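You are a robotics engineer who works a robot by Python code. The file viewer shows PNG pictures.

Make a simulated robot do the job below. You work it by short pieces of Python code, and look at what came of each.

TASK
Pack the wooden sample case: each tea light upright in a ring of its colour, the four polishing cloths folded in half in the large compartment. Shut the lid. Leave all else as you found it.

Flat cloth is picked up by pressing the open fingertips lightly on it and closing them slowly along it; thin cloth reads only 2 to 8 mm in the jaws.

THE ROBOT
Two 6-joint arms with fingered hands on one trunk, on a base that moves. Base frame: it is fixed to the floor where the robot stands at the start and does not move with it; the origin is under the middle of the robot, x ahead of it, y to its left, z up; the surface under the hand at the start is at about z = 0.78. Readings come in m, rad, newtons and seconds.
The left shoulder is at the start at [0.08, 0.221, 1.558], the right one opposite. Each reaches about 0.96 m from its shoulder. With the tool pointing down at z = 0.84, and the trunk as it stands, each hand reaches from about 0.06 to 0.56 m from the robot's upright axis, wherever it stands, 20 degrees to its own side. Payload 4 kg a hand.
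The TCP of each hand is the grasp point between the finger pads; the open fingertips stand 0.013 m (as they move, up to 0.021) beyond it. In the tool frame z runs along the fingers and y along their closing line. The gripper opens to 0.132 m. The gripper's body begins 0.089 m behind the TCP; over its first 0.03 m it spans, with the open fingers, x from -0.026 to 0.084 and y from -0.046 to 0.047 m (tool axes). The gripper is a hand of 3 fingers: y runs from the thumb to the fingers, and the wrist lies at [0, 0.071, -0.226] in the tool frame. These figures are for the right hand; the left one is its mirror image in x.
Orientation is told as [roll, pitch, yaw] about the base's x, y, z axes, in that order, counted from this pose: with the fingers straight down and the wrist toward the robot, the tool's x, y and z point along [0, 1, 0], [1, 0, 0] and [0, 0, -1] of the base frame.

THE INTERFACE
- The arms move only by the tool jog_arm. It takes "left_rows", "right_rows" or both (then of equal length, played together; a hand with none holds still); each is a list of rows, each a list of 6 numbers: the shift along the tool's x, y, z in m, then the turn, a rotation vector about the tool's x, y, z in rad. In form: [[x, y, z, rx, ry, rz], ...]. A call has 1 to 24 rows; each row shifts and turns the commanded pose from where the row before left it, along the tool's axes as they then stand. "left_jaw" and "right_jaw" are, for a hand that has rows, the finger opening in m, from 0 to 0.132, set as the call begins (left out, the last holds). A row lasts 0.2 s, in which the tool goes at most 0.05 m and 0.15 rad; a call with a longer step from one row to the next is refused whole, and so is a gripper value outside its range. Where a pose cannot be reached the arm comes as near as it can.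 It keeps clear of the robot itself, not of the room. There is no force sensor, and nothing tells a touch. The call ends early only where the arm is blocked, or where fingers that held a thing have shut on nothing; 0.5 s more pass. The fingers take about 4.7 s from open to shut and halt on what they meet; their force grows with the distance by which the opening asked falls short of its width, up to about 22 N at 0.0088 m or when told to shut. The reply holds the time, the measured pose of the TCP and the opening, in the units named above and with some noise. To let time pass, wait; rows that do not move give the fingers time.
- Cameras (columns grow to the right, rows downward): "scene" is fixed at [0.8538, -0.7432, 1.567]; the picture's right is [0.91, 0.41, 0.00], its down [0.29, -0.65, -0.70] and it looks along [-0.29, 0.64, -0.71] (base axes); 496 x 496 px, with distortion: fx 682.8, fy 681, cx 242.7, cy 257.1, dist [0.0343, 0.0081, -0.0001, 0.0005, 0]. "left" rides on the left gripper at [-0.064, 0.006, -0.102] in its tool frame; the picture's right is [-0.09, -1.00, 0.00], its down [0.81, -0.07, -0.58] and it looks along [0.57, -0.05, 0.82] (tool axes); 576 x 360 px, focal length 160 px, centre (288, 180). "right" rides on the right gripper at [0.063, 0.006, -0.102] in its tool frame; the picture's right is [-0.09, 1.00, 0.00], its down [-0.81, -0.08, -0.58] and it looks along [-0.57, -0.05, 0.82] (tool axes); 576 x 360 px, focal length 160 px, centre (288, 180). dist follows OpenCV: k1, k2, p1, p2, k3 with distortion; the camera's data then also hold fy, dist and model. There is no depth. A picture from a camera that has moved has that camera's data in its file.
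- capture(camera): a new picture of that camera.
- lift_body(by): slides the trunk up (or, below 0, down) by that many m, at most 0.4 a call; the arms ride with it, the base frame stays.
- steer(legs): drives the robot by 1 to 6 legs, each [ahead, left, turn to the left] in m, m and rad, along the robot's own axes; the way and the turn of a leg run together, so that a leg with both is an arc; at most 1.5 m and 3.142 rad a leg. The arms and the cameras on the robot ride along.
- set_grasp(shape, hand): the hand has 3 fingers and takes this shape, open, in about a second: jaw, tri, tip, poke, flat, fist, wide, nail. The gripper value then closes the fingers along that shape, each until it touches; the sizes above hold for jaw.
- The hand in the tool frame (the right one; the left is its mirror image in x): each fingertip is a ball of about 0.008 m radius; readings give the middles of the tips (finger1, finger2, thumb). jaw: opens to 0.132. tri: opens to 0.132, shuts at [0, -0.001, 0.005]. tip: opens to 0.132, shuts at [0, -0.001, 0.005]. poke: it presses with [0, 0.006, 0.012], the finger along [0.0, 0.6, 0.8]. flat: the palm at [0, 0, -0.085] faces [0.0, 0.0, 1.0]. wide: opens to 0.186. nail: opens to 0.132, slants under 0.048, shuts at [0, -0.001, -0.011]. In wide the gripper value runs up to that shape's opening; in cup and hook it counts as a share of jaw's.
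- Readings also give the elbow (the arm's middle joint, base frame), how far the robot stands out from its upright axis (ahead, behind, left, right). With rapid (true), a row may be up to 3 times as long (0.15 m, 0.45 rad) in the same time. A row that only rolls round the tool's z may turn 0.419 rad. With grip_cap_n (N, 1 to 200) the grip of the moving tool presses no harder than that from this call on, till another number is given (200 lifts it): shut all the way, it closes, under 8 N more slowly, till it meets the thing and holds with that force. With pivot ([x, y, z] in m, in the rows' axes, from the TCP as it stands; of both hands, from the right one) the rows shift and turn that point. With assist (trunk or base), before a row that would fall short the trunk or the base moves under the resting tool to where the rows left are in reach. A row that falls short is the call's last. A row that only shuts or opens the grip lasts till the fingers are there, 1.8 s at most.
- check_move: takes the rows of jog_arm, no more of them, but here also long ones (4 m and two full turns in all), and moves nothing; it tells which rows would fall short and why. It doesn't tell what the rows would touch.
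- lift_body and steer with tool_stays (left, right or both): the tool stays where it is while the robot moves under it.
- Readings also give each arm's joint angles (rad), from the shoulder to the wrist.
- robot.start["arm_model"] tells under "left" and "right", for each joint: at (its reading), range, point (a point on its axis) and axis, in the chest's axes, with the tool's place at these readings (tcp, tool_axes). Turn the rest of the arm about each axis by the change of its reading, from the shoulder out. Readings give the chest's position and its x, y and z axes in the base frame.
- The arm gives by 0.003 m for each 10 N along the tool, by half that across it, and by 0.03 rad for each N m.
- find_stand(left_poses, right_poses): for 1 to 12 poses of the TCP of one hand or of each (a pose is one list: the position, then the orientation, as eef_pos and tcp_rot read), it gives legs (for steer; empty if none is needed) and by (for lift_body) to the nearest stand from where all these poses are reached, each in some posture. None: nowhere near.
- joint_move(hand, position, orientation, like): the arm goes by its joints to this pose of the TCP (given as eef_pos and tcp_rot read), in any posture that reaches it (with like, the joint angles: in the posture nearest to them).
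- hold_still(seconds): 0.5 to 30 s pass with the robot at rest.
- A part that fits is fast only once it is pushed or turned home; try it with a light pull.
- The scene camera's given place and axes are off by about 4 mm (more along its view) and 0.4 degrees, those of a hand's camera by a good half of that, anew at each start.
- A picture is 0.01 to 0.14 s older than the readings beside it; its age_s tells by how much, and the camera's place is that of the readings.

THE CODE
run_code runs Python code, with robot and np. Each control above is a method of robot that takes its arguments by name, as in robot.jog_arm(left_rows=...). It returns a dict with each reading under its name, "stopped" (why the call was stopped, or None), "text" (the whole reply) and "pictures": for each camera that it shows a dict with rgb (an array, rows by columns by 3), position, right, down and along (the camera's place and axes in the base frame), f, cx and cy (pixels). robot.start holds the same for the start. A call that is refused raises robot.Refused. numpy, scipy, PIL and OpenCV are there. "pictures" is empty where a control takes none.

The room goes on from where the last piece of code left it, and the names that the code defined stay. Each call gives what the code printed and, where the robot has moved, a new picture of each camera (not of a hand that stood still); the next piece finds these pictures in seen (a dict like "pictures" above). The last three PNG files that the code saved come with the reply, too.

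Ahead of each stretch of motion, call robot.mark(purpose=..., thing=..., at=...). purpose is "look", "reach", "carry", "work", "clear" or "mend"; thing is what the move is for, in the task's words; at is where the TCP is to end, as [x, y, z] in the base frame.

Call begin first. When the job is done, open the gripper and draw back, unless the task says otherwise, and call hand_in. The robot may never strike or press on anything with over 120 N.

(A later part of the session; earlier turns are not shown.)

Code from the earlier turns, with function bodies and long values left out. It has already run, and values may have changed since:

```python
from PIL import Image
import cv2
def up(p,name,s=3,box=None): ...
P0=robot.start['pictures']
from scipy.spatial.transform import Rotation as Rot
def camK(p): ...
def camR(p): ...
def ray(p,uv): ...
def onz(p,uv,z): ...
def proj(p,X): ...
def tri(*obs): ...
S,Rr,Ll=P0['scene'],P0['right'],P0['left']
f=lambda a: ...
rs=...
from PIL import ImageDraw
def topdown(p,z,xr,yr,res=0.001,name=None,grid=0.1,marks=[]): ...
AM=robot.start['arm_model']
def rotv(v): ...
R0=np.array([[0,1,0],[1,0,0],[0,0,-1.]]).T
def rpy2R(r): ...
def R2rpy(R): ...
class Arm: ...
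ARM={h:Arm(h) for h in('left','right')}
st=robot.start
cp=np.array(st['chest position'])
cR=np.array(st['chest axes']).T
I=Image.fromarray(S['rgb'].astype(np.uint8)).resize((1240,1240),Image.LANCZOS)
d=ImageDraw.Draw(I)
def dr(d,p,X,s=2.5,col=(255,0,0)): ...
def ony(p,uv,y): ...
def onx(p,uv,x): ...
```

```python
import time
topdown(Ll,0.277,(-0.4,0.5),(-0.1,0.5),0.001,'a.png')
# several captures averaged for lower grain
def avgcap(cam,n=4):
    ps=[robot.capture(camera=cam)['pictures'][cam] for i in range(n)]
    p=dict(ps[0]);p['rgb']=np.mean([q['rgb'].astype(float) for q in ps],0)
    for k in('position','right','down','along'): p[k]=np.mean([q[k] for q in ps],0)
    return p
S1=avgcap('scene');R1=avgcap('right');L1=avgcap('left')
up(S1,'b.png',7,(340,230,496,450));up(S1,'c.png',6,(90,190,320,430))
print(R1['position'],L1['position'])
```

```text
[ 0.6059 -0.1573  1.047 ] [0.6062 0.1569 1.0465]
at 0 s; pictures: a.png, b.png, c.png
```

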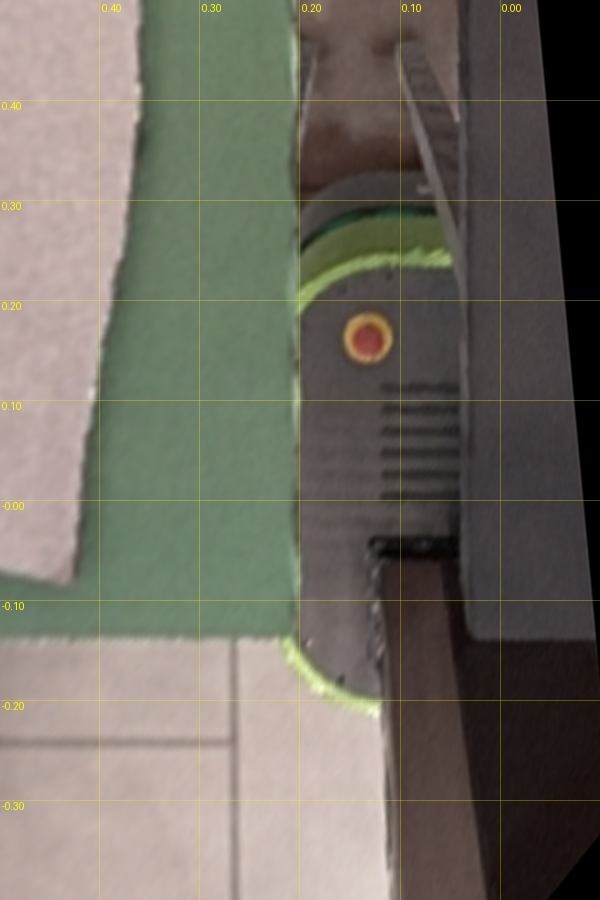

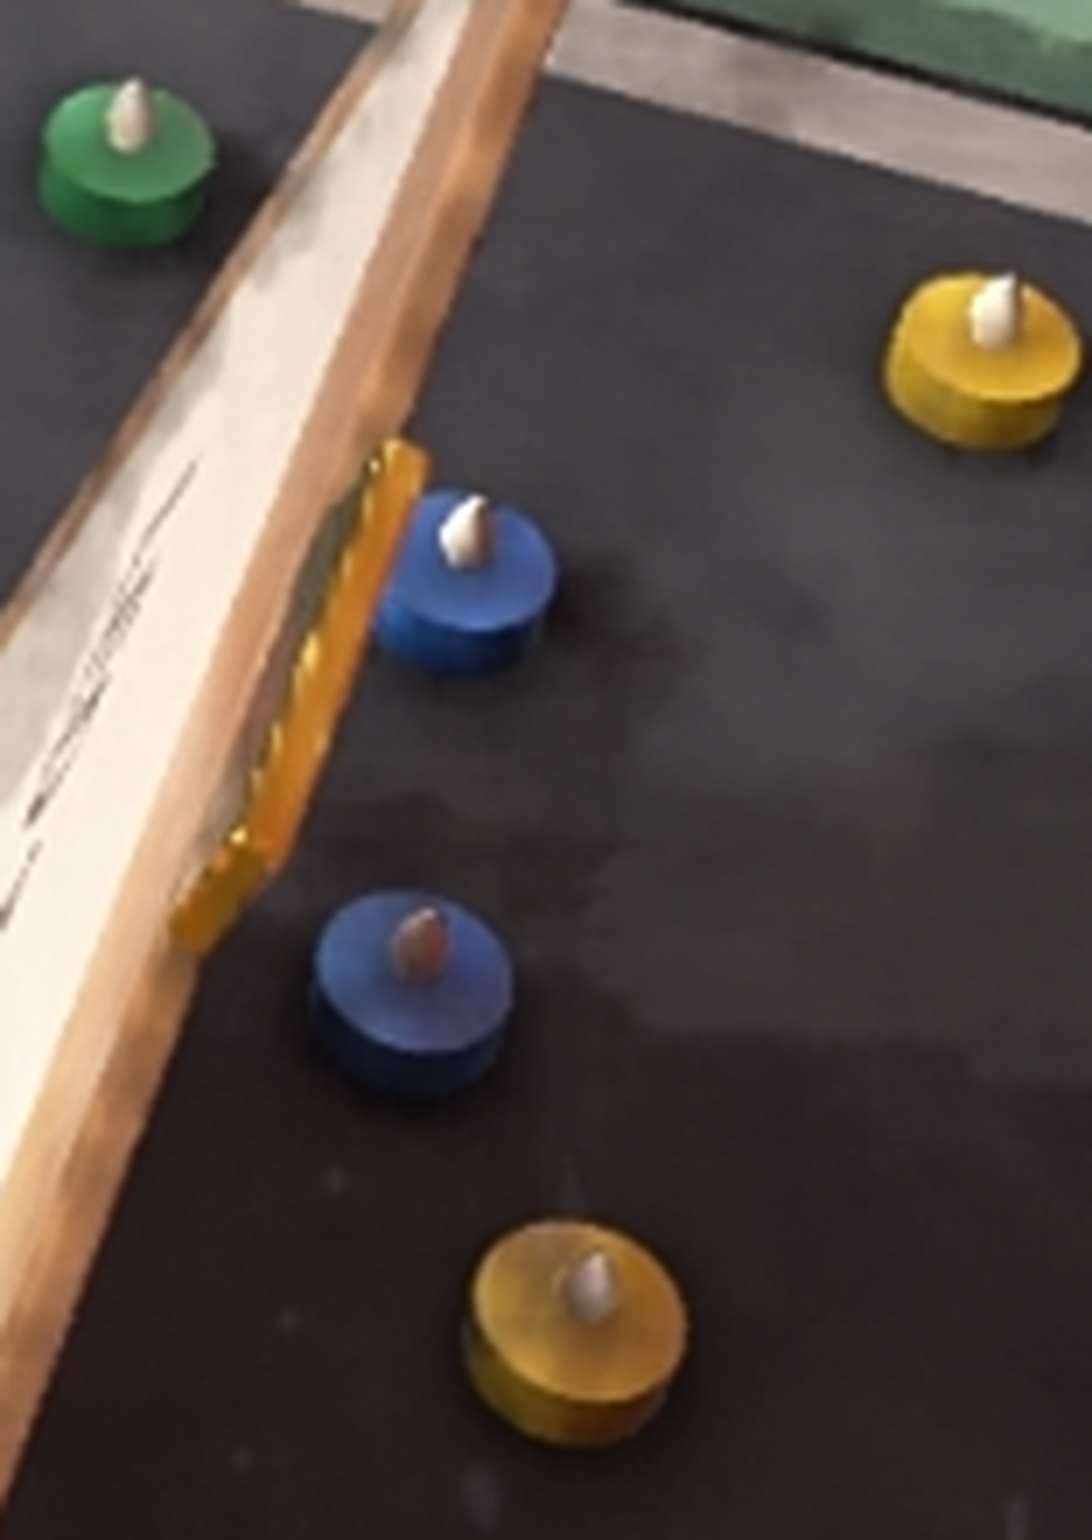

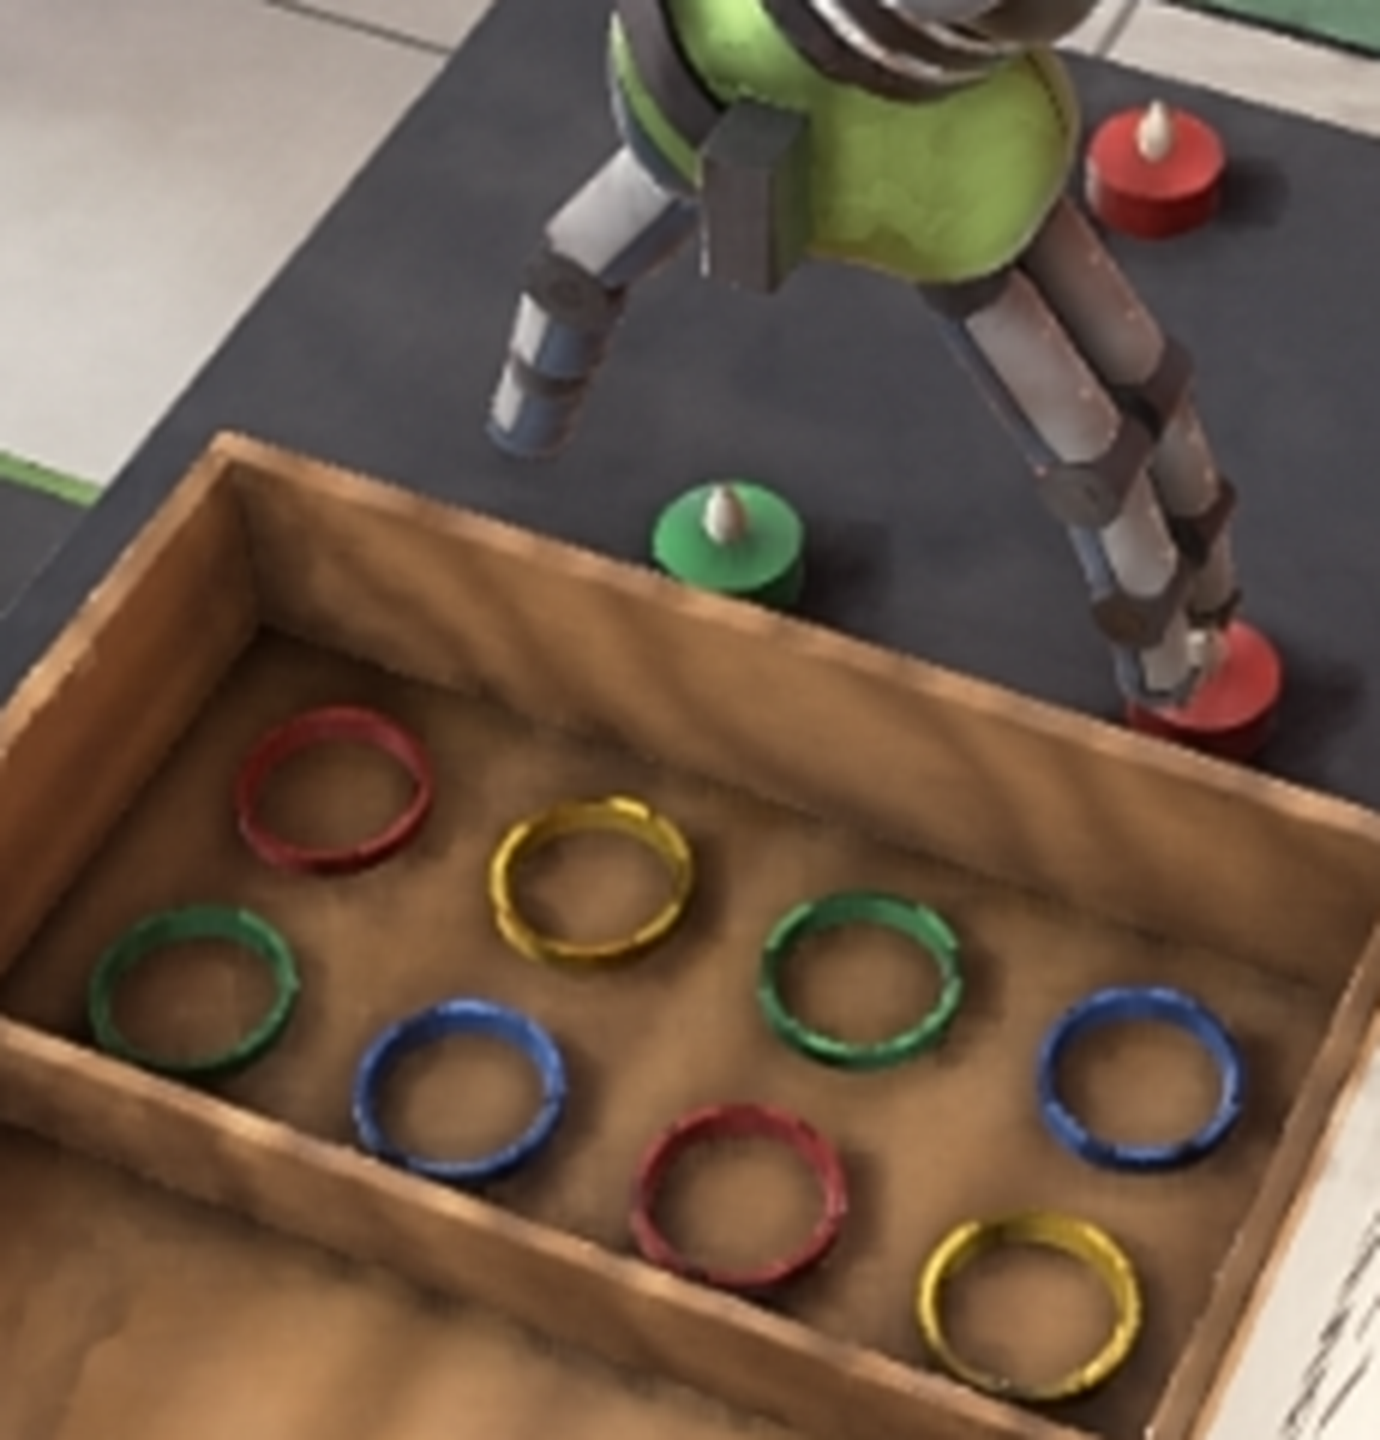

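```python
def cropuv(uv,box,s): return (np.array(uv,float)+0.5)/s-0.5+np.array(box[:2])
TL={}
for k,uv in {'G2':(129,141),'Y1':(988,336),'B1':(464,559),'B2':(414,970),'Y2':(579,1308)}.items(): TL[k]=onz(S1,cropuv(uv,(340,230),7),0.797)[:2]
for k,uv in {'R2':(1157,152),'G1':(728,537),'R1':(1208,675)}.items(): TL[k]=onz(S1,cropuv(uv,(90,190),6),0.797)[:2]
print(TL)
RG={'r1':(0.463,-0.227),'y1':(0.533,-0.2265),'g1':(0.604,-0.226),'b1':(0.674,-0.2255),'g2':(0.464,-0.293),'b2':(0.534,-0.293),'r2':(0.6045,-0.2925),'y2':(0.675,-0.292)}
def Rz(a): return rotv([0,0,a])
def box(lo,hi): lo=np.array(lo,float);hi=np.array(hi,float);return((lo+hi)/2,np.eye(3),(hi-lo)/2)
def lidbox(ang):
    # ang: opening angle; hinge at x .727 z .85
    u=np.array([-np.cos(ang),0,np.sin(ang)]);n=np.array([np.sin(ang),0,np.cos(ang)])
    return(np.array([0.727,-0.413,0.85])+u*0.158+n*0.005,np.array([u,[0,1,0],n]).T,np.array([0.158,0.237,0.005]))
OBS={'tabB':box((0.35,-0.78,0.74),(1.0,0.113,0.78)),'tabG':box((0.35,0.174,0.74),(1.0,1.5,0.78)),
'wall':box((1.01,-2,0),(1.2,2,3)),'lid':lidbox(np.radians(105.5)),
'cL':box((0.414,-0.187,0.78),(0.727,-0.178,0.851)),'cR':box((0.414,-0.650,0.78),(0.727,-0.640,0.851)),
'cF':box((0.414,-0.65,0.78),(0.423,-0.178,0.851)),'cB':box((0.718,-0.65,0.78),(0.727,-0.178,0.851)),
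'div':box((0.42,-0.339,0.78),(0.72,-0.332,0.823))}
def bdist(B,P):
    q=np.abs((P-B[0])@B[1])-B[2]
    return np.linalg.norm(np.maximum(q,0),axis=1)+np.minimum(q.max(1),0)
def seg(a,b,r,n): return np.c_[np.linspace(a,b,n),np.linspace(*(r if np.ndim(r) else (r,r)),n)]
def handsph(h,w):
    m=1 if h=='right' else -1;o=w/2+0.008
    L=[]
    for x,s in((0.012,1),(-0.012,1),(0,-1)):
        kn=max(o*0.85+0.008,0.5*(o+0.034)+0.004)
        L+=[seg((x,s*o,0.005),(x,s*kn,-0.04),(0.008,0.0105),5),seg((x,s*kn,-0.04),(x,s*0.032,-0.09),(0.0105,0.012),4)]
    L+=[seg((0,-0.017,-0.113),(0,0.017,-0.113),0.032,3),seg((m*0.03,0.006,-0.108),(m*0.064,0.006,-0.108),0.022,3),seg((0,0,-0.14),(0,0.071,-0.226),0.036,5)]
    return np.vstack(L)
def chest(b):  # b = x,y,heading,chest z
    return np.array([b[0],b[1],b[3]]),Rz(b[2])
def spheres(h,q,ch,w):
    p,R,pts,axs=ARM[h].fk(q,True);H=handsph(h,w)
    H=np.c_[H[:,:3]@R.T+p,H[:,3]]
    A=np.vstack([seg(pts[5]-axs[5]*0.02,pts[5]+axs[5]*0.02,0.04,2),seg(pts[5],pts[4],0.04,8),seg(pts[4],pts[3],0.055,4),seg(pts[3],pts[1],0.06,8)])
    Z=np.vstack([H,A]);Z[:,:3]=Z[:,:3]@ch[1].T+ch[0]
    return Z
def clear(h,q,ch,w,skip=('tabB','tabG'),split=False):
    Z=spheres(h,q,ch,w);best=(9,None,None);bf=(9,None,None)
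    for k,B in OBS.items():
        dd=bdist(B,Z[:,:3])-Z[:,3]
        if k in skip: dd[:27]=9
        i=dd[27:].argmin()+27;j=dd[:27].argmin()
        if dd[i]<best[0]:best=(round(float(dd[i]),4),k,int(i))
        if dd[j]<bf[0]:bf=(round(float(dd[j]),4),k,int(j))
    return (best,bf) if split else min(best,bf,key=lambda a:a[0])
def ikw(h,p,R,ch,q0): return ARM[h].ik(ch[1].T@(np.array(p)-ch[0]),ch[1].T@R,q0)
def ikall(h,p,R,ch):
    # analytic wrist-centre IK, both wrist flips
    A=ARM[h];pc=ch[1].T@(np.array(p)-ch[0]);Rc=ch[1].T@R
    wt=A.Rt.T@(A.pt[5]-A.tcp);W=pc+Rc@wt;d=W-A.pt[1]
    l1=np.linalg.norm(A.pt[3]-A.pt[1]);l2=np.linalg.norm(A.pt[5]-A.pt[3]);D=np.linalg.norm(d)
    if D>l1+l2-1e-4 or D<0.2: return []
    el=lambda v:np.arctan2(v[2],v[0])
    a1=el(A.pt[3]-A.pt[1]);a2=el(A.pt[5]-A.pt[3])
    bend=np.pi-np.arccos((l1*l1+l2*l2-D*D)/(2*l1*l2));e1=np.arctan2(d[2],np.hypot(d[0],d[1]))-np.arctan2(l2*np.sin(bend),l1+l2*np.cos(bend))
    q=A.at.copy();q[0]=A.at[0]+np.arctan2(d[1],d[0])*np.sign(A.ax[0][2]);q[1]+=e1-a1;q[3]+=bend-(a2-a1)
    q[4]=0;q[5]=0;q[6]=0
    _,Rn,pts,axs=A.fk(q,True);a=axs[4];b=axs[5];c=np.cross(a,b);B=np.array([a,b,c]).T
    e=Rot.from_matrix(B.T@Rc@Rn.T@B).as_euler('XYX');sg=np.sign(axs[6]@a)
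    out=[];wr=lambda x:(x+np.pi)%(2*np.pi)-np.pi
    for ee in(e,[e[0]+np.pi,-e[1],e[2]+np.pi]):
        qq=q.copy();qq[4],qq[5],qq[6]=wr(ee[0]),ee[1],wr(sg*ee[2])
        mg=np.minimum(qq-A.rng[:,0],A.rng[:,1]-qq)[A.idx].min()
        out.append((qq,mg))
    return out
import warnings;warnings.filterwarnings('ignore')
ch0=chest((0.003,0,0,1.5605))
for h in ARM:
  for q,mg in ikall(h,(0.55,0.1,0.85),rpy2R((0.1,0.2,0.7)),ch0): 
    p,R=ARM[h].fk(q);print(q,mg,p+ch0[0],R2rpy(R))
def yawscan(h,p,b,w=0.05,yaws=range(-180,180,15),tilt=(0,0)):
    ch=chest(b);s=''
    for y in yaws:
        ok='.'
        for q,mg in ikall(h,p,Rz(np.radians(y))@rpy2R((tilt[0],tilt[1],0)),ch):
            if mg>0.08 and q[5]<-0.15:
                c,cf=clear(h,q,ch,w,split=True)
                ok='#' if c[0]>0.015 and cf[0]>0.002 else('f' if c[0]>0.015 else 'c')
        s+=ok
    return s
for b in[(0.05,0.0,-0.8,1.30),(0.2,-0.25,0,1.35),(0.15,-0.15,-0.5,1.33),(0.1,-0.05,-0.6,1.33)]:
    print(b,'  yaw -180..165')
    for k,v in TL.items(): print(' ',k,yawscan('left',(*v,0.797),b))
    for k,v in RG.items(): print(' ',k,yawscan('left',(*v,0.807),b,0.046))
```

```text
{'G2': array([0.7039, 0.0371]), 'Y1': array([0.8927, 0.0557]), 'B1': array([ 0.8054, -0.0536]), 'B2': array([ 0.8234, -0.1599]), 'Y2': array([ 0.8704, -0.2206]), 'R2': array([0.5629, 0.0648]), 'G1': array([ 0.518 , -0.1168]), 'R1': array([ 0.6467, -0.1097])}
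(0.05, 0.0, -0.8, 1.3)   yaw -180..165
  G2 .#####............#####.
  Y1 .#######.........#######
  B1 ####cc..........#######.
  B2 cccccccc......#######c..
  Y2 ccc...............cccc.c
  R2 .####..............####.
  G1 ###.............#####..#
  R1 ####.............#####.#
  r1 ff.............fffff.fff
  y1 ###............fffff..f#
  g1 ####............fffff.f#
  b1 fff#............ccccc..f
  g2 ff.............#ffff.fff
  b2 ###............#ffff..##
  r2 ###f...........#ffff..##
  y2 fffff..........cccccc.ff
(0.2, -0.25, 0, 1.35)   yaw -180..165
  G2 ..######...........#####
  Y1 ..######..........######
  B1 .###cccc.........#######
  B2 cccccccc........#####cc.
  Y2 cccccc..........ccccccc.
  R2 #.######............####
  G1 #####............######.
  R1 ######...........######.
  r1 fff............ffffff.ff
  y1 ####............fffff..#
  g1 ####f...........ffffff.#
  b1 fffff...........cccccc.f
  g2 fff............#ffff.fff
  b2 ###f...........#fffff.##
  r2 ###f............fffff..#
  y2 fffff...........cccccc.f
(0.15, -0.15, -0.5, 1.33)   yaw -180..165
  G2 .######............#####
  Y1 .########........#######
  B1 .###ccc..........######.
  B2 cccccc..........#####cc.
  Y2 ccccccccc....ccccccccc..
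  R2 #.#####.............####
  G1 ####.............#####.#
  R1 #####............######.
  r1 ff.............fffff.fff
  y1 ###.............fffff.f#
  g1 ####............fffff..#
  b1 fff#............cccccc.f
  g2 ff............f#ffff.fff
  b2 ###............#ffff..##
  r2 ###............#fffff.##
  y2 ffff............ccccc..f
(0.1, -0.05, -0.6, 1.33)   yaw -180..165
  G2 .#####............#####.
  Y1 .########.......########
  B1 ####ccc.........#######.
  B2 cccccccc......#######c.c
  Y2 cccc.............##ccc.c
  R2 .#####............######
  G1 ####............#####.##
  R1 #####...........######.#
  r1 ff.............fffff.fff
  y1 ###............fffff..f#
  g1 ####...........ffffff.f#
  b1 fff#...........cccccc..f
  g2 ff............f#fff..fff
  b2 ###...........##ffff.###
  r2 ###f...........#ffff..##
  y2 fffff.........ccccccc.ff
at 0 s; pictures: none, as the robot has not moved
```

```python
D=np.radians
def poseR(P):
    # P = x,y,z,yaw,tx,ty ; (tx,ty): lean of the wrist, world axes
    return rotv([-P[5],P[4],0])@Rz(P[3])@R0
def R2pose(p,R,yaw_near=0):
    u=-R[:,2];t=np.arccos(np.clip(u[2],-1,1));s=np.hypot(u[0],u[1]);tx,ty=(u[:2]*t/s if s>1e-9 else (0,0))
    M=rotv([-ty,tx,0]).T@R@R0.T;y=np.arctan2(M[1,0],M[0,0]);y+=2*np.pi*np.round((yaw_near-y)/(2*np.pi))
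    return np.array([*p,y,tx,ty])
def PP(x,y,z,yaw,tx=0,ty=0): return np.array([x,y,z,D(yaw),D(tx),D(ty)])
ST=dict(robot.start);YAW={'left':0.,'right':0.};JAW={'left':0.132,'right':0.132};CMD={}
def upd(r):
    global ST
    ST=r
    for h in YAW:
        if h+'_eef_pos' in r: YAW[h]=cur(h)[3]
    return r
def cur(h): return R2pose(ST[h+'_eef_pos'],rpy2R(ST[h+'_tcp_rot']),YAW[h])
def chnow(): return np.array(ST['chest position']),np.array(ST['chest axes']).T
def show():
    print('t',ST['t'],'stopped',ST['stopped'],'base',ST['robot x, y, heading'],'chest',ST['chest position'])
    for h in YAW:
        c=cur(h);print(' ',h,c[:3],np.degrees(c[3:]).round(1),'w',ST[h+'_width'],'q',np.array(ST[h+'_joint angles']).round(2))
def sample(W,v=0.045,w=0.135,sm=1.5):
    # W: {hand:[pose0,pose1..]} ; v may be a list per segment (m per row)
    hs=list(W);A=np.stack([np.array(W[h],float) for h in hs],1);n=len(A)-1
    vs=np.broadcast_to(v,(n,));T=[0]
    for i in range(n):
        t=1e-3
        for j in range(len(hs)):
            a,b=A[i,j],A[i+1,j];ang=sum(Rot.from_matrix(poseR(a+(b-a)*k/8).T@poseR(a+(b-a)*(k+1)/8)).magnitude() for k in range(8))
            t=max(t,np.linalg.norm(b[:3]-a[:3])/vs[i],ang/w)
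        T.append(T[-1]+t)
    T=np.array(T);N=max(1,int(np.ceil(T[-1]+sm-1e-6)));F=A.reshape(n+1,-1);out=[]
    for k in range(N+1):
        t=k*(T[-1]+sm)/N;ts=np.linspace(t-sm,t,21)
        out.append([np.interp(ts,T,F[:,c]).mean() for c in range(F.shape[1])])
    out=np.array(out).reshape(N+1,len(hs),6)
    return {h:out[:,j] for j,h in enumerate(hs)}
def torows(Ps):
    rows=[]
    for a,b in zip(Ps[:-1],Ps[1:]):
        Ra=poseR(a);rows.append([float(x) for x in np.r_[Ra.T@(b[:3]-a[:3]),Rot.from_matrix(Ra.T@poseR(b)).as_rotvec()]])
    return rows
def sim(h,Ps,q0=None,ch=None,w=None,verbose=True):
    q=np.array(ST[h+'_joint angles'] if q0 is None else q0);ch=ch or chnow();w=JAW[h] if w is None else w;A=ARM[h]
    worst=(9,);wf=(9,);em=0;mg=(9,0,0);dq=0;Q=[]
    for i,P in enumerate(Ps):
        qn,e=ikw(h,P[:3],poseR(P),ch,q)
        if i:dq=max(dq,np.abs(qn-q).max())
        q=qn;em=max(em,e);Q.append(q)
        m=np.minimum(q-A.rng[:,0],A.rng[:,1]-q);m[2]=9
        if i and m.min()<mg[0]:mg=(round(float(m.min()),3),int(m.argmin()),i)
        c,cf=clear(h,q,ch,w,split=True)
        if c[0]<worst[0]:worst=c+(i,)
        if cf[0]<wf[0]:wf=cf+(i,)
    if verbose:print(f' sim {h}: rows {len(Ps)-1} err {em:.4f} margin {mg} dq {dq:.2f} arm {worst} fingers {wf} qend',q.round(2))
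    return dict(q=q,err=em,mg=mg[0],arm=worst[0],fing=wf[0],dq=dq,Q=np.array(Q))
def go(left=None,right=None,v=0.045,w=0.135,sm=1.5,lj=None,rj=None,dry=False,cap=None,force=False,start=None,quiet=False,extra=0):
    W={}
    for h,L in(('left',left),('right',right)):
        if L is not None: W[h]=[(start or {}).get(h,cur(h))]+list(L)
    Ps=sample(W,v,w,sm);jw={'left':lj,'right':rj};ok=True
    for h in W:
        s=sim(h,Ps[h],w=jw[h],verbose=not quiet)
        if s['err']>0.003 or s['arm']<0.003 or s['fing']<-0.004: ok=False
    if dry: return Ps
    if not ok and not force: raise RuntimeError('plan not clear')
    rows={h:torows(Ps[h])+[[0.]*6]*extra for h in W};N=len(next(iter(rows.values())));nc=int(np.ceil(N/24));cut=np.linspace(0,N,nc+1).round().astype(int)
    for a,b in zip(cut[:-1],cut[1:]):
        kw={}
        for h in W:
            kw[h+'_rows']=rows[h][a:b]
            if jw[h] is not None and a==0: kw[h+'_jaw']=float(jw[h]);JAW[h]=jw[h]
            YAW[h]=Ps[h][min(b,len(Ps[h])-1)][3]
        if cap: kw['grip_cap_n']=cap
        r=upd(robot.jog_arm(**kw))
        if r['stopped']: print('STOPPED',r['stopped']);break
    for h in W:
        CMD[h]=Ps[h][-1].copy()
        if not quiet: print('  off',h,((cur(h)-CMD[h])*1000).round(1))
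    return r
res=[]
need=[('Y1',(*TL['Y1'],0.86),range(-170,-90,15)),('Y1',(*TL['Y1'],0.797),range(-170,-90,15)),('Y2',(*TL['Y2'],0.797),range(60,121,10)),('y2',(*RG['y2'],0.807),[-135,-120]),('y2',(*RG['y2'],0.9),[-135,-120]),('g2',(*RG['g2'],0.9),[100,115]),('y1',(*RG['y1'],0.9),[160,170])]
for bx,by in[(0.045,0.0),(0.06,-0.05),(0.085,-0.1),(0.12,-0.15),(0.04,0.05)]:
  for hd in(-0.4,-0.6,-0.8,-1.0):
    for cz in(1.25,1.32,1.39):
        ch=chest((bx,by,hd,cz));o=[]
        for k,p,ys in need:
            b=(-1,0,0)
            for y in ys:
                for q,mg in ikall('left',p,poseR(PP(0,0,0,y)),ch):
                    if q[5]<-0.15 and mg>0.05:
                        c=clear('left',q,ch,0.05,split=True)[0][0];sc=min(c,mg*0.1)
                        if sc>b[0]:b=(round(sc,3),y,round(mg,2))
            o.append(b)
        res.append((min(x[0] for x in o),bx,by,hd,cz,o))
res.sort(key=lambda r:-r[0])
for r in res[:12]:print(r[:5],[tuple(float(z) for z in x) for x in r[5]])
```

```text
(0.009, 0.06, -0.05, -0.6, 1.32) [(0.068, -140.0, 0.68), (0.072, -140.0, 0.78), (0.009, 100.0, 0.32), (0.025, -135.0, 0.28), (0.01, -135.0, 0.1), (0.018, 100.0, 0.18), (0.034, 170.0, 0.34)]
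(0.009, 0.06, -0.05, -1.0, 1.39) [(0.071, -125.0, 0.71), (0.076, -125.0, 0.87), (0.009, 80.0, 0.42), (0.025, -135.0, 0.36), (0.016, -135.0, 0.16), (0.027, 100.0, 0.27), (0.033, 170.0, 0.33)]
(0.009, 0.085, -0.1, -0.8, 1.39) [(0.07, -125.0, 0.7), (0.076, -125.0, 0.86), (0.009, 80.0, 0.58), (0.025, -135.0, 0.34), (0.015, -135.0, 0.15), (0.026, 100.0, 0.26), (0.031, 170.0, 0.31)]
(np.float64(0.008), 0.045, 0.0, -0.8, 1.32) [(0.065, -140.0, 0.65), (0.072, -140.0, 0.79), (0.011, 100.0, 0.44), (0.025, -135.0, 0.27), (0.008, -135.0, 0.08), (0.015, 100.0, 0.15), (0.034, 160.0, 0.34)]
(0.008, 0.12, -0.15, -0.6, 1.39) [(0.069, -125.0, 0.69), (0.076, -125.0, 0.85), (0.008, 80.0, 0.6), (0.025, -135.0, 0.33), (0.013, -135.0, 0.13), (0.025, 100.0, 0.25), (0.028, 170.0, 0.28)]
(0.007, 0.085, -0.1, -0.4, 1.32) [(0.067, -140.0, 0.67), (0.074, -125.0, 0.74), (0.007, 100.0, 0.3), (0.025, -135.0, 0.28), (0.01, -135.0, 0.1), (0.021, 100.0, 0.21), (0.035, 170.0, 0.35)]
(0.007, 0.12, -0.15, -0.4, 1.39) [(0.071, -125.0, 0.71), (0.076, -125.0, 0.84), (0.007, 90.0, 0.35), (0.025, -135.0, 0.37), (0.017, -135.0, 0.17), (0.026, 100.0, 0.26), (0.039, 170.0, 0.39)]
(np.float64(0.007), 0.04, 0.05, -1.0, 1.32) [(0.063, -140.0, 0.63), (0.073, -140.0, 0.78), (0.015, 90.0, 0.35), (0.025, -135.0, 0.25), (0.007, -135.0, 0.07), (0.013, 100.0, 0.13), (0.036, 160.0, 0.36)]
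(0.006, 0.045, 0.0, -1.0, 1.39) [(0.071, -140.0, 0.71), (0.076, -125.0, 0.79), (0.006, 100.0, 0.25), (0.025, -135.0, 0.38), (0.018, -135.0, 0.18), (0.023, 100.0, 0.23), (0.046, 170.0, 0.46)]
(0.005, 0.06, -0.05, -0.8, 1.39) [(0.07, -140.0, 0.7), (0.076, -125.0, 0.79), (0.005, 100.0, 0.32), (0.025, -135.0, 0.38), (0.018, -135.0, 0.18), (0.023, 100.0, 0.23), (0.045, 170.0, 0.45)]
(0.005, 0.085, -0.1, -0.6, 1.39) [(0.07, -125.0, 0.7), (0.076, -125.0, 0.8), (0.005, 100.0, 0.42), (0.025, -135.0, 0.37), (0.018, -135.0, 0.18), (0.025, 100.0, 0.25), (0.042, 170.0, 0.42)]
(0.003, 0.085, -0.1, -1.0, 1.39) [(0.072, -125.0, 0.72), (0.076, -125.0, 0.79), (0.003, 80.0, 0.54), (0.025, -135.0, 0.34), (0.015, -135.0, 0.15), (0.021, 100.0, 0.21), (0.021, 170.0, 0.21)]
at 0 s; pictures: none, as the robot has not moved
```

```python
BASE=(0.06,-0.05,-0.7)
def rel(P,b,dz):
    p=Rz(-b[2])@np.array([P[0]-b[0],P[1]-b[1],0]);return np.array([p[0],p[1],P[2]+dz,P[3]-b[2],0,0])
Lp=rel(PP(*TL['R2'],0.92,140),BASE,0.2);print(Lp)
Lw=[PP(0.50,0.28,0.97,70,-8,0),Lp]
Rw=[PP(0.50,-0.22,0.98,60,-8,0),PP(0.44,-0.24,1.16,150)]
Ps=go(Lw,Rw,lj=0.06,dry=True)
print(robot.check_move(left_rows=torows(Ps['left'])[:24],right_rows=torows(Ps['right'])[:24])['text'])
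```

```text
[0.3107 0.4118 1.12   3.1435 0.     0.    ]
 sim left: rows 25 err 0.0444 margin (0.0, 5, 1) dq 0.14 arm (0.2435, 'tabG', 27, 2) fingers (0.3581, 'wall', 13, 1) qend [ 0.87 -0.25  0.    2.41  0.52 -1.66  2.45]
 sim right: rows 25 err 0.0518 margin (0.0, 5, 1) dq 0.15 arm (0.0997, 'lid', 39, 0) fingers (0.0639, 'lid', 9, 2) qend [-0.05 -0.04  0.    2.36 -0.36 -1.69 -2.72]
left hand would fall short: row 1, 2, 3, 4, 5, 6, 7, 8, 9, 10, 11, 12, 13, 15 (row 1: joint 5 at its end (1 is at the shoulder); short by 0.004 m and 0.035 rad; another posture of the arm reaches the last pose; with assist the robot looks for a place from which the rows are in reach)
right hand would fall short: row 1, 2, 3, 4, 5, 6, 7, 8, 9, 10, 11, 12, 13, 14, 15, 16, 17, 18, 19, 20, 21, 22, 23, 24 (row 1: joint 5 at its end (1 is at the shoulder); short by 0.004 m and 0.017 rad; another posture of the arm reaches the last pose; with assist the robot looks for a place from which the rows are in reach)
left fingertips at the last pose, as now bent (base frame): [[0.241, 0.424, 1.111], [0.24, 0.4, 1.111], [0.389, 0.406, 1.112]]
right fingertips at the last pose, as now bent (base frame): [[0.371, -0.21, 1.15], [0.384, -0.19, 1.15], [0.504, -0.279, 1.152]]
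at 0 s; pictures: scene
```

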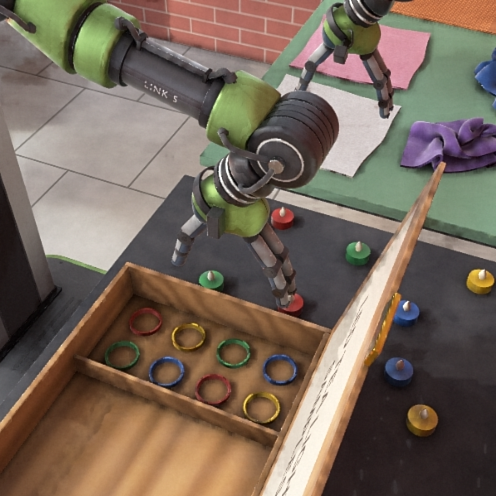

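```python
def fkw(h,q,ch):
    p,R=ARM[h].fk(q);return ch[1]@p+ch[0],ch[1]@R
def bestq(h,P,ch=None,near=None):
    ch=ch or chnow();c=ikall(h,P[:3],poseR(P),ch)
    if not c: return None,-1
    q,mg=[x for x in c if x[0][5]<=0][0] if near is None else min(c,key=lambda x:np.abs(x[0]-near).sum())
    return q,mg
def jpath(h,Qs,n=8,ch=None,yaw0=None):
    ch=ch or chnow();out=[];y=YAW[h] if yaw0 is None else yaw0
    for a,b in zip(Qs[:-1],Qs[1:]):
        for k in range(1,n+1):
            P=R2pose(*fkw(h,np.array(a)+(np.array(b)-np.array(a))*k/n,ch),y);y=P[3];out.append(P)
    return out
qL,_=bestq('left',Lp);qR,_=bestq('right',PP(0.44,-0.24,1.16,150))
Lw=jpath('left',[ST['left_joint angles'],qL]);Rw=jpath('right',[ST['right_joint angles'],qR])
for a,b in zip(Lw,Rw):print(a[:3],np.degrees(a[3:]).round(),b[:3],np.degrees(b[3:]).round())
Ps=go(Lw,Rw,lj=0.06,dry=True,w=0.145)
print(robot.check_move(left_rows=torows(Ps['left'])[:24],right_rows=torows(Ps['right'])[:24])['text'])
```

```text
[0.6031 0.2903 0.9421] [21. -6. -8.] [ 0.6188 -0.1963  0.9547] [ 17.  -8. -10.]
[0.5856 0.3554 0.9504] [ 44.  -8. -17.] [ 0.6231 -0.1761  0.9754] [ 36. -11. -19.]
[0.5488 0.409  0.9657] [ 68.  -5. -23.] [ 0.6118 -0.1623  1.0015] [ 56. -10. -26.]
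[0.4988 0.4454 0.9861] [ 92.   1. -25.] [ 0.5876 -0.1575  1.0296] [ 77.  -7. -29.]
[0.4433 0.4623 1.0107] [116.   6. -22.] [ 0.5547 -0.1632  1.058 ] [ 98.  -2. -27.]
[0.3899 0.4601 1.04  ] [139.   8. -16.] [ 0.5172 -0.1797  1.0875] [117.   1. -21.]
[0.3446 0.4417 1.0757] [160.   6.  -8.] [ 0.4785 -0.206   1.1204] [135.   2. -12.]
[0.3109 0.4113 1.1198] [180.  -0.   0.] [ 0.4398 -0.2398  1.16  ] [150.   0.  -0.]
 sim left: rows 24 err 0.0002 margin (0.0, 5, 1) dq 0.11 arm (0.2393, 'tabG', 27, 4) fingers (0.3582, 'wall', 13, 2) qend [ 0.87 -0.25  0.    2.41  0.52 -1.66  2.45]
 sim right: rows 24 err 0.0002 margin (0.0, 5, 1) dq 0.13 arm (0.0997, 'lid', 39, 0) fingers (0.056, 'lid', 9, 4) qend [-0.06 -0.04  0.    2.36 -0.36 -1.69 -2.72]
every row is in reach
left fingertips at the last pose, as now bent (base frame): [[0.236, 0.424, 1.115], [0.236, 0.4, 1.115], [0.385, 0.412, 1.116]]
right fingertips at the last pose, as now bent (base frame): [[0.368, -0.213, 1.154], [0.38, -0.192, 1.154], [0.503, -0.277, 1.156]]
at 0 s; pictures: scene
```

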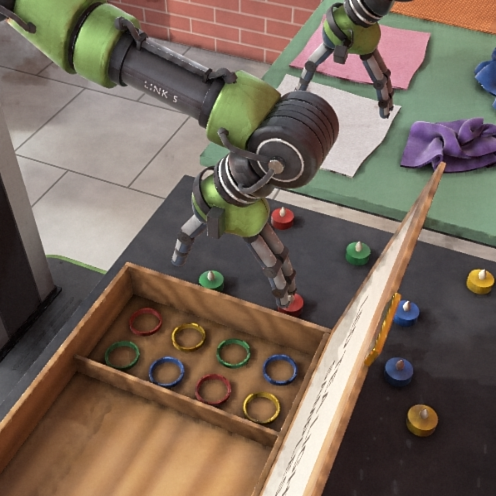

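```python
robot.mark(purpose="reach",thing="red tea light",at=[float(TL['R2'][0]),float(TL['R2'][1]),0.92])
r=go(Lw,Rw,lj=0.06,w=0.145);show();print(r['text'][:300]);print(r['pictures'].keys())
PA={k:robot.capture(camera=k)['pictures'][k] for k in('scene','left','right')};STA=dict(ST)
```

```text
sim left: rows 24 err 0.0002 margin (0.0, 5, 1) dq 0.11 arm (0.2393, 'tabG', 27, 4) fingers (0.3582, 'wall', 13, 2) qend [ 0.87 -0.25  0.    2.41  0.52 -1.66  2.45]
 sim right: rows 24 err 0.0002 margin (0.0, 5, 1) dq 0.13 arm (0.0997, 'lid', 39, 0) fingers (0.056, 'lid', 9, 4) qend [-0.06 -0.04  0.    2.36 -0.36 -1.69 -2.72]
  off left [-1.4  0.7 -0.6 -1.4 -0.   0. ]
  off right [-1.   0.3 -0.4  0.  -0.2  3.6]
t 6.2 stopped None base [0.0025, 0.0038, -0.0] chest [0.0009, 0.0001, 1.5604]
  left [0.3095 0.412  1.1192] [180.   0.   0.] w 0.0593 q [ 0.88 -0.26  0.    2.41  0.52 -1.65  2.44]
  right [ 0.4388 -0.2395  1.1596] [150.   -0.    0.2] w 0.1318 q [-0.06 -0.05  0.    2.36 -0.37 -1.69 -2.72]
t: 6.2
left_eef_pos: [0.3095, 0.412, 1.1192]
left_tcp_rot: [0.0, 0.0, 3.142]
left_width: 0.0593
left_shape: jaw
left_fingertips: [[-0.0117, 0.0364, 0.0054], [0.0125, 0.0379, 0.005], [0.0003, -0.0391, 0.0041]]
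left_joint angles: [0.881, -0.257, 0.0, 2.41, 0.522, -1.651, 2.44]
left_elbow: [0.043, 0.17
dict_keys([])
at 6 s; pictures: scene, right, left
```

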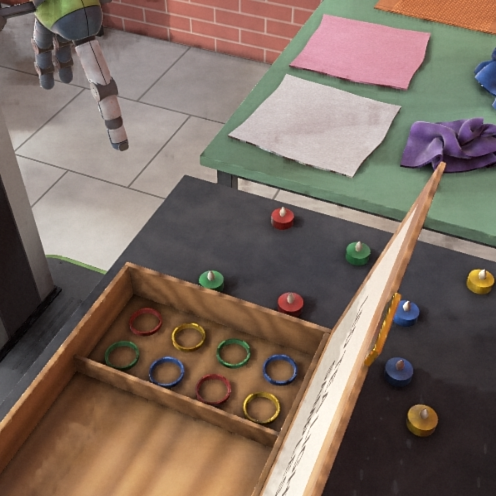

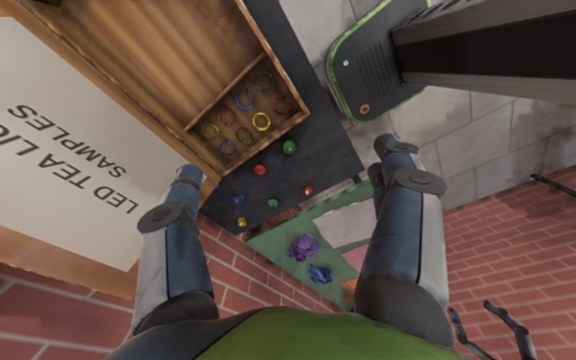

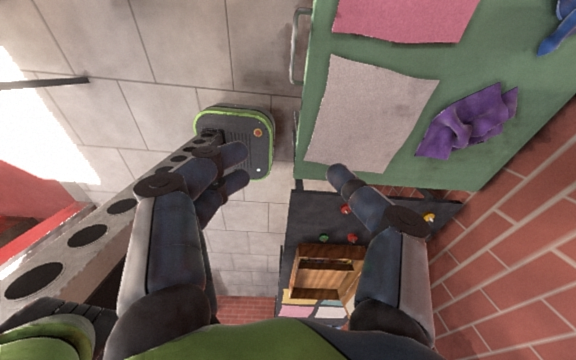

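```python
SA=avgcap('scene');LA=avgcap('left');RA=avgcap('right')
up(LA,'a.png',2.7);up(RA,'b.png',2.7)
topdown(LA,0.78,(0.0,1.1),(-0.9,0.8),0.0012,'c.png');
```

```text
at 6 s; pictures: a.png, b.png, c.png
```

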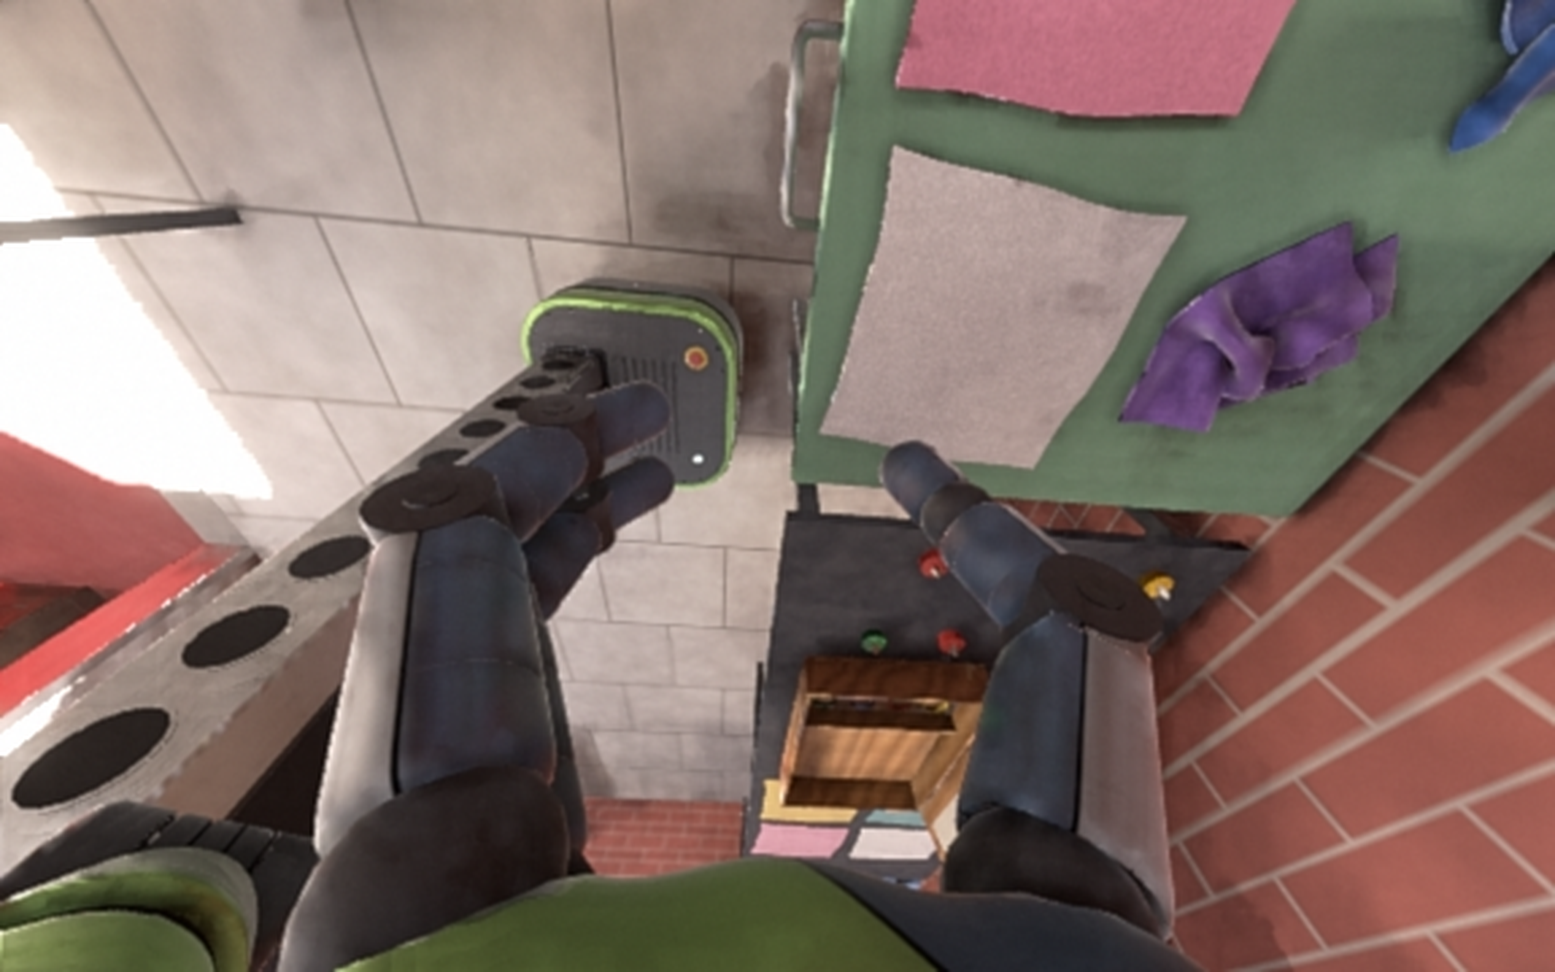

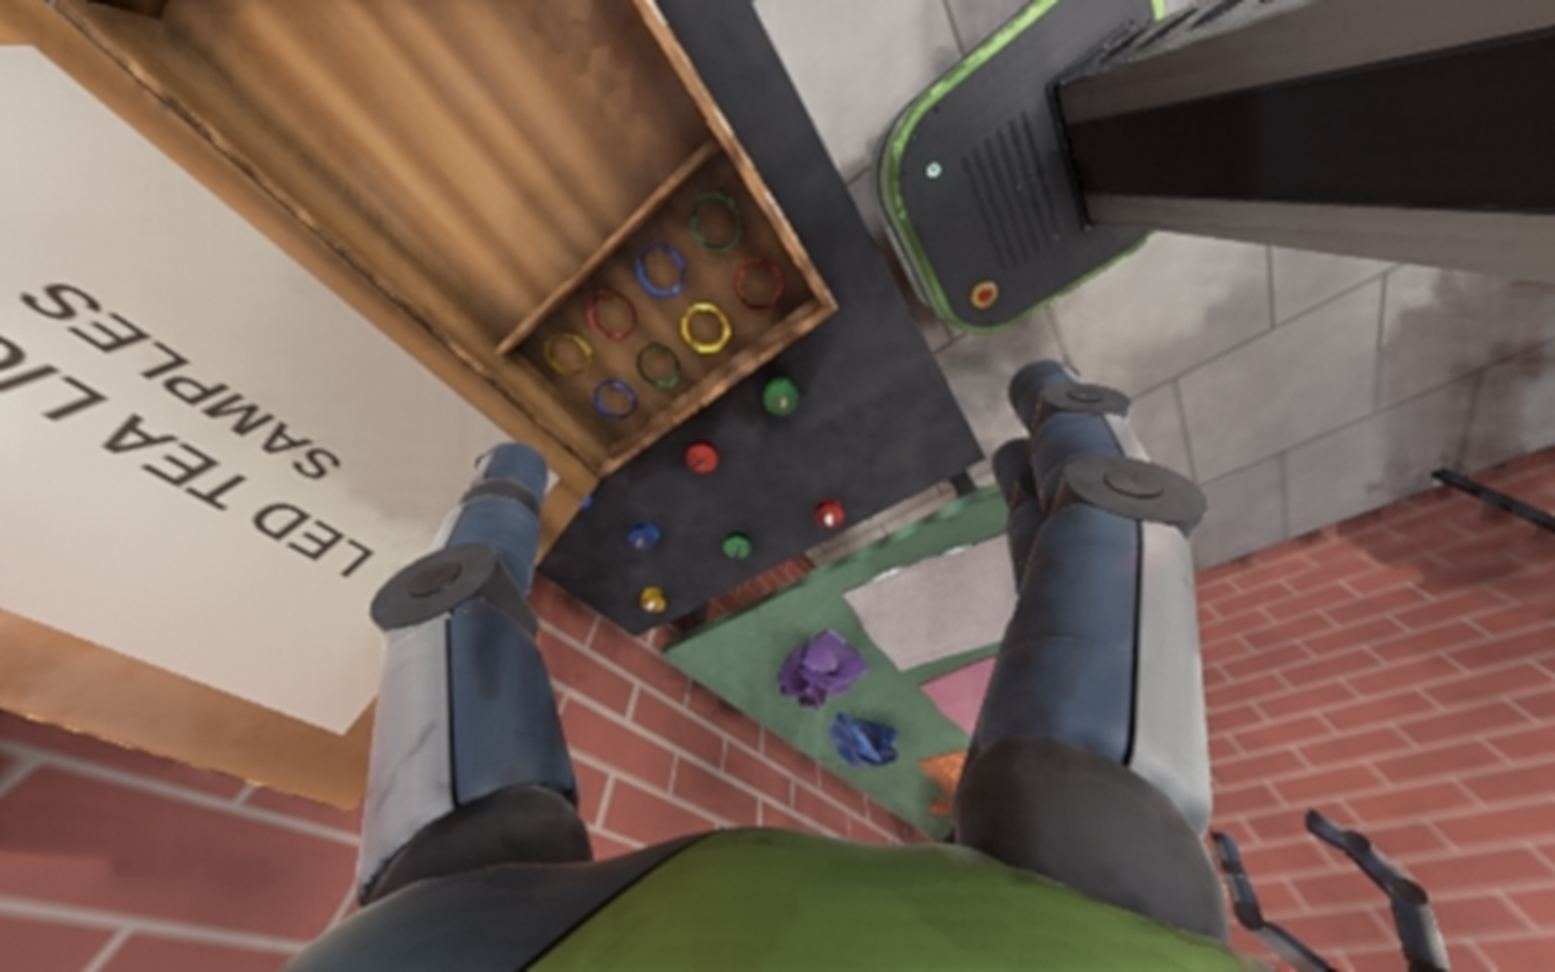

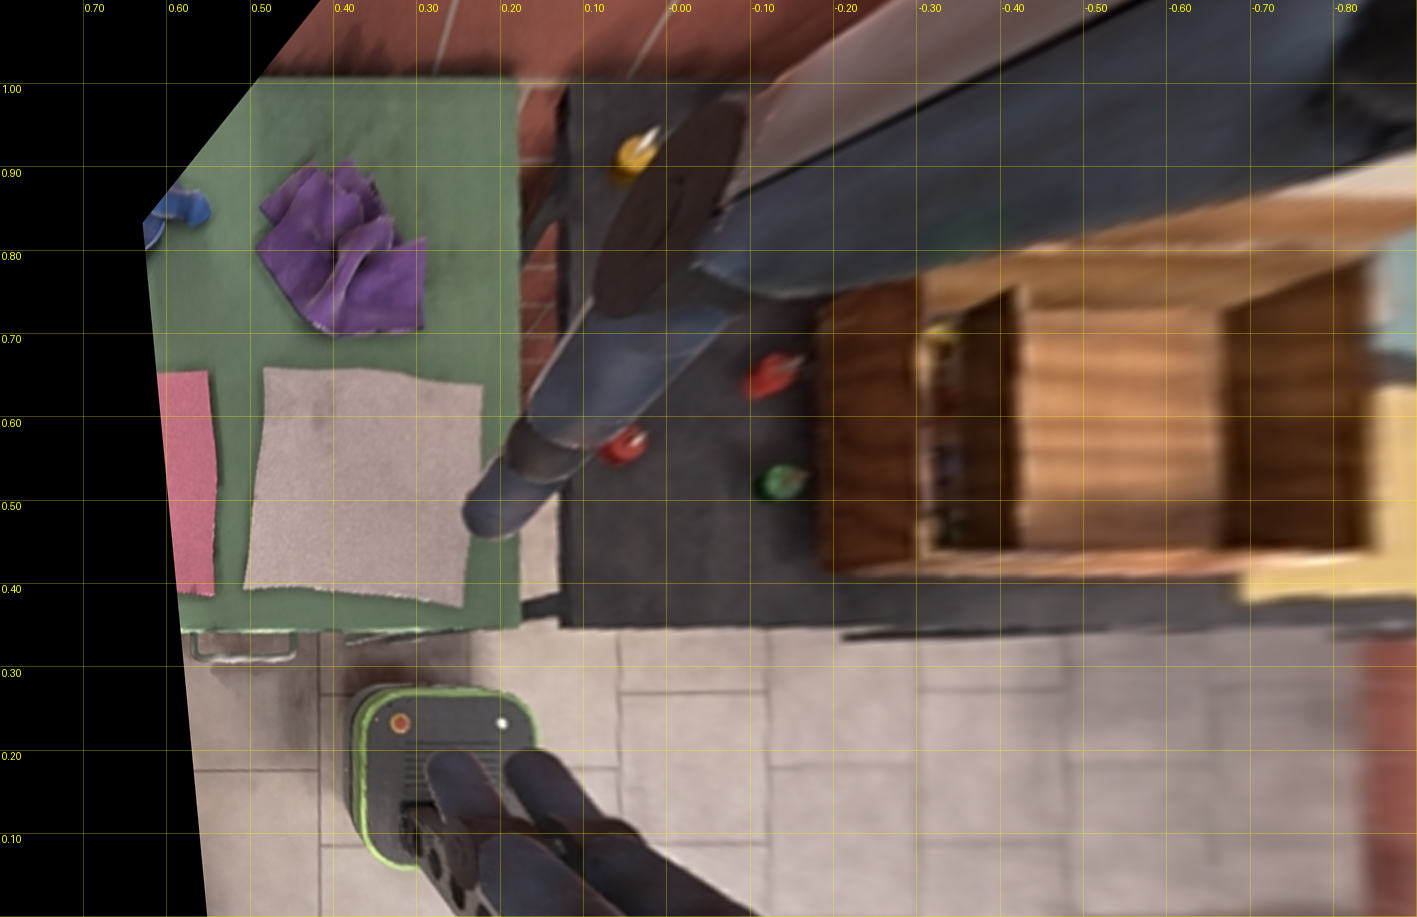

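```python
topdown(R1,0.783,(0.2,1.1),(-1.9,-0.5),0.0012,'a.png')
topdown(LA,0.783,(0.2,1.1),(-1.9,-0.5),0.0012,'b.png')
a=Image.fromarray(R1['rgb'].astype(np.uint8)).crop((200,260,380,325)).resize((1440,520),Image.LANCZOS)
b=Image.fromarray(LA['rgb'].astype(np.uint8)).crop((250,275,370,340)).resize((1440,780),Image.LANCZOS)
c=Image.new('RGB',(1440,1300));c.paste(a,(0,0));c.paste(b,(0,520));c.save('c.png')
```

```text
at 6 s; pictures: a.png, b.png, c.png
```

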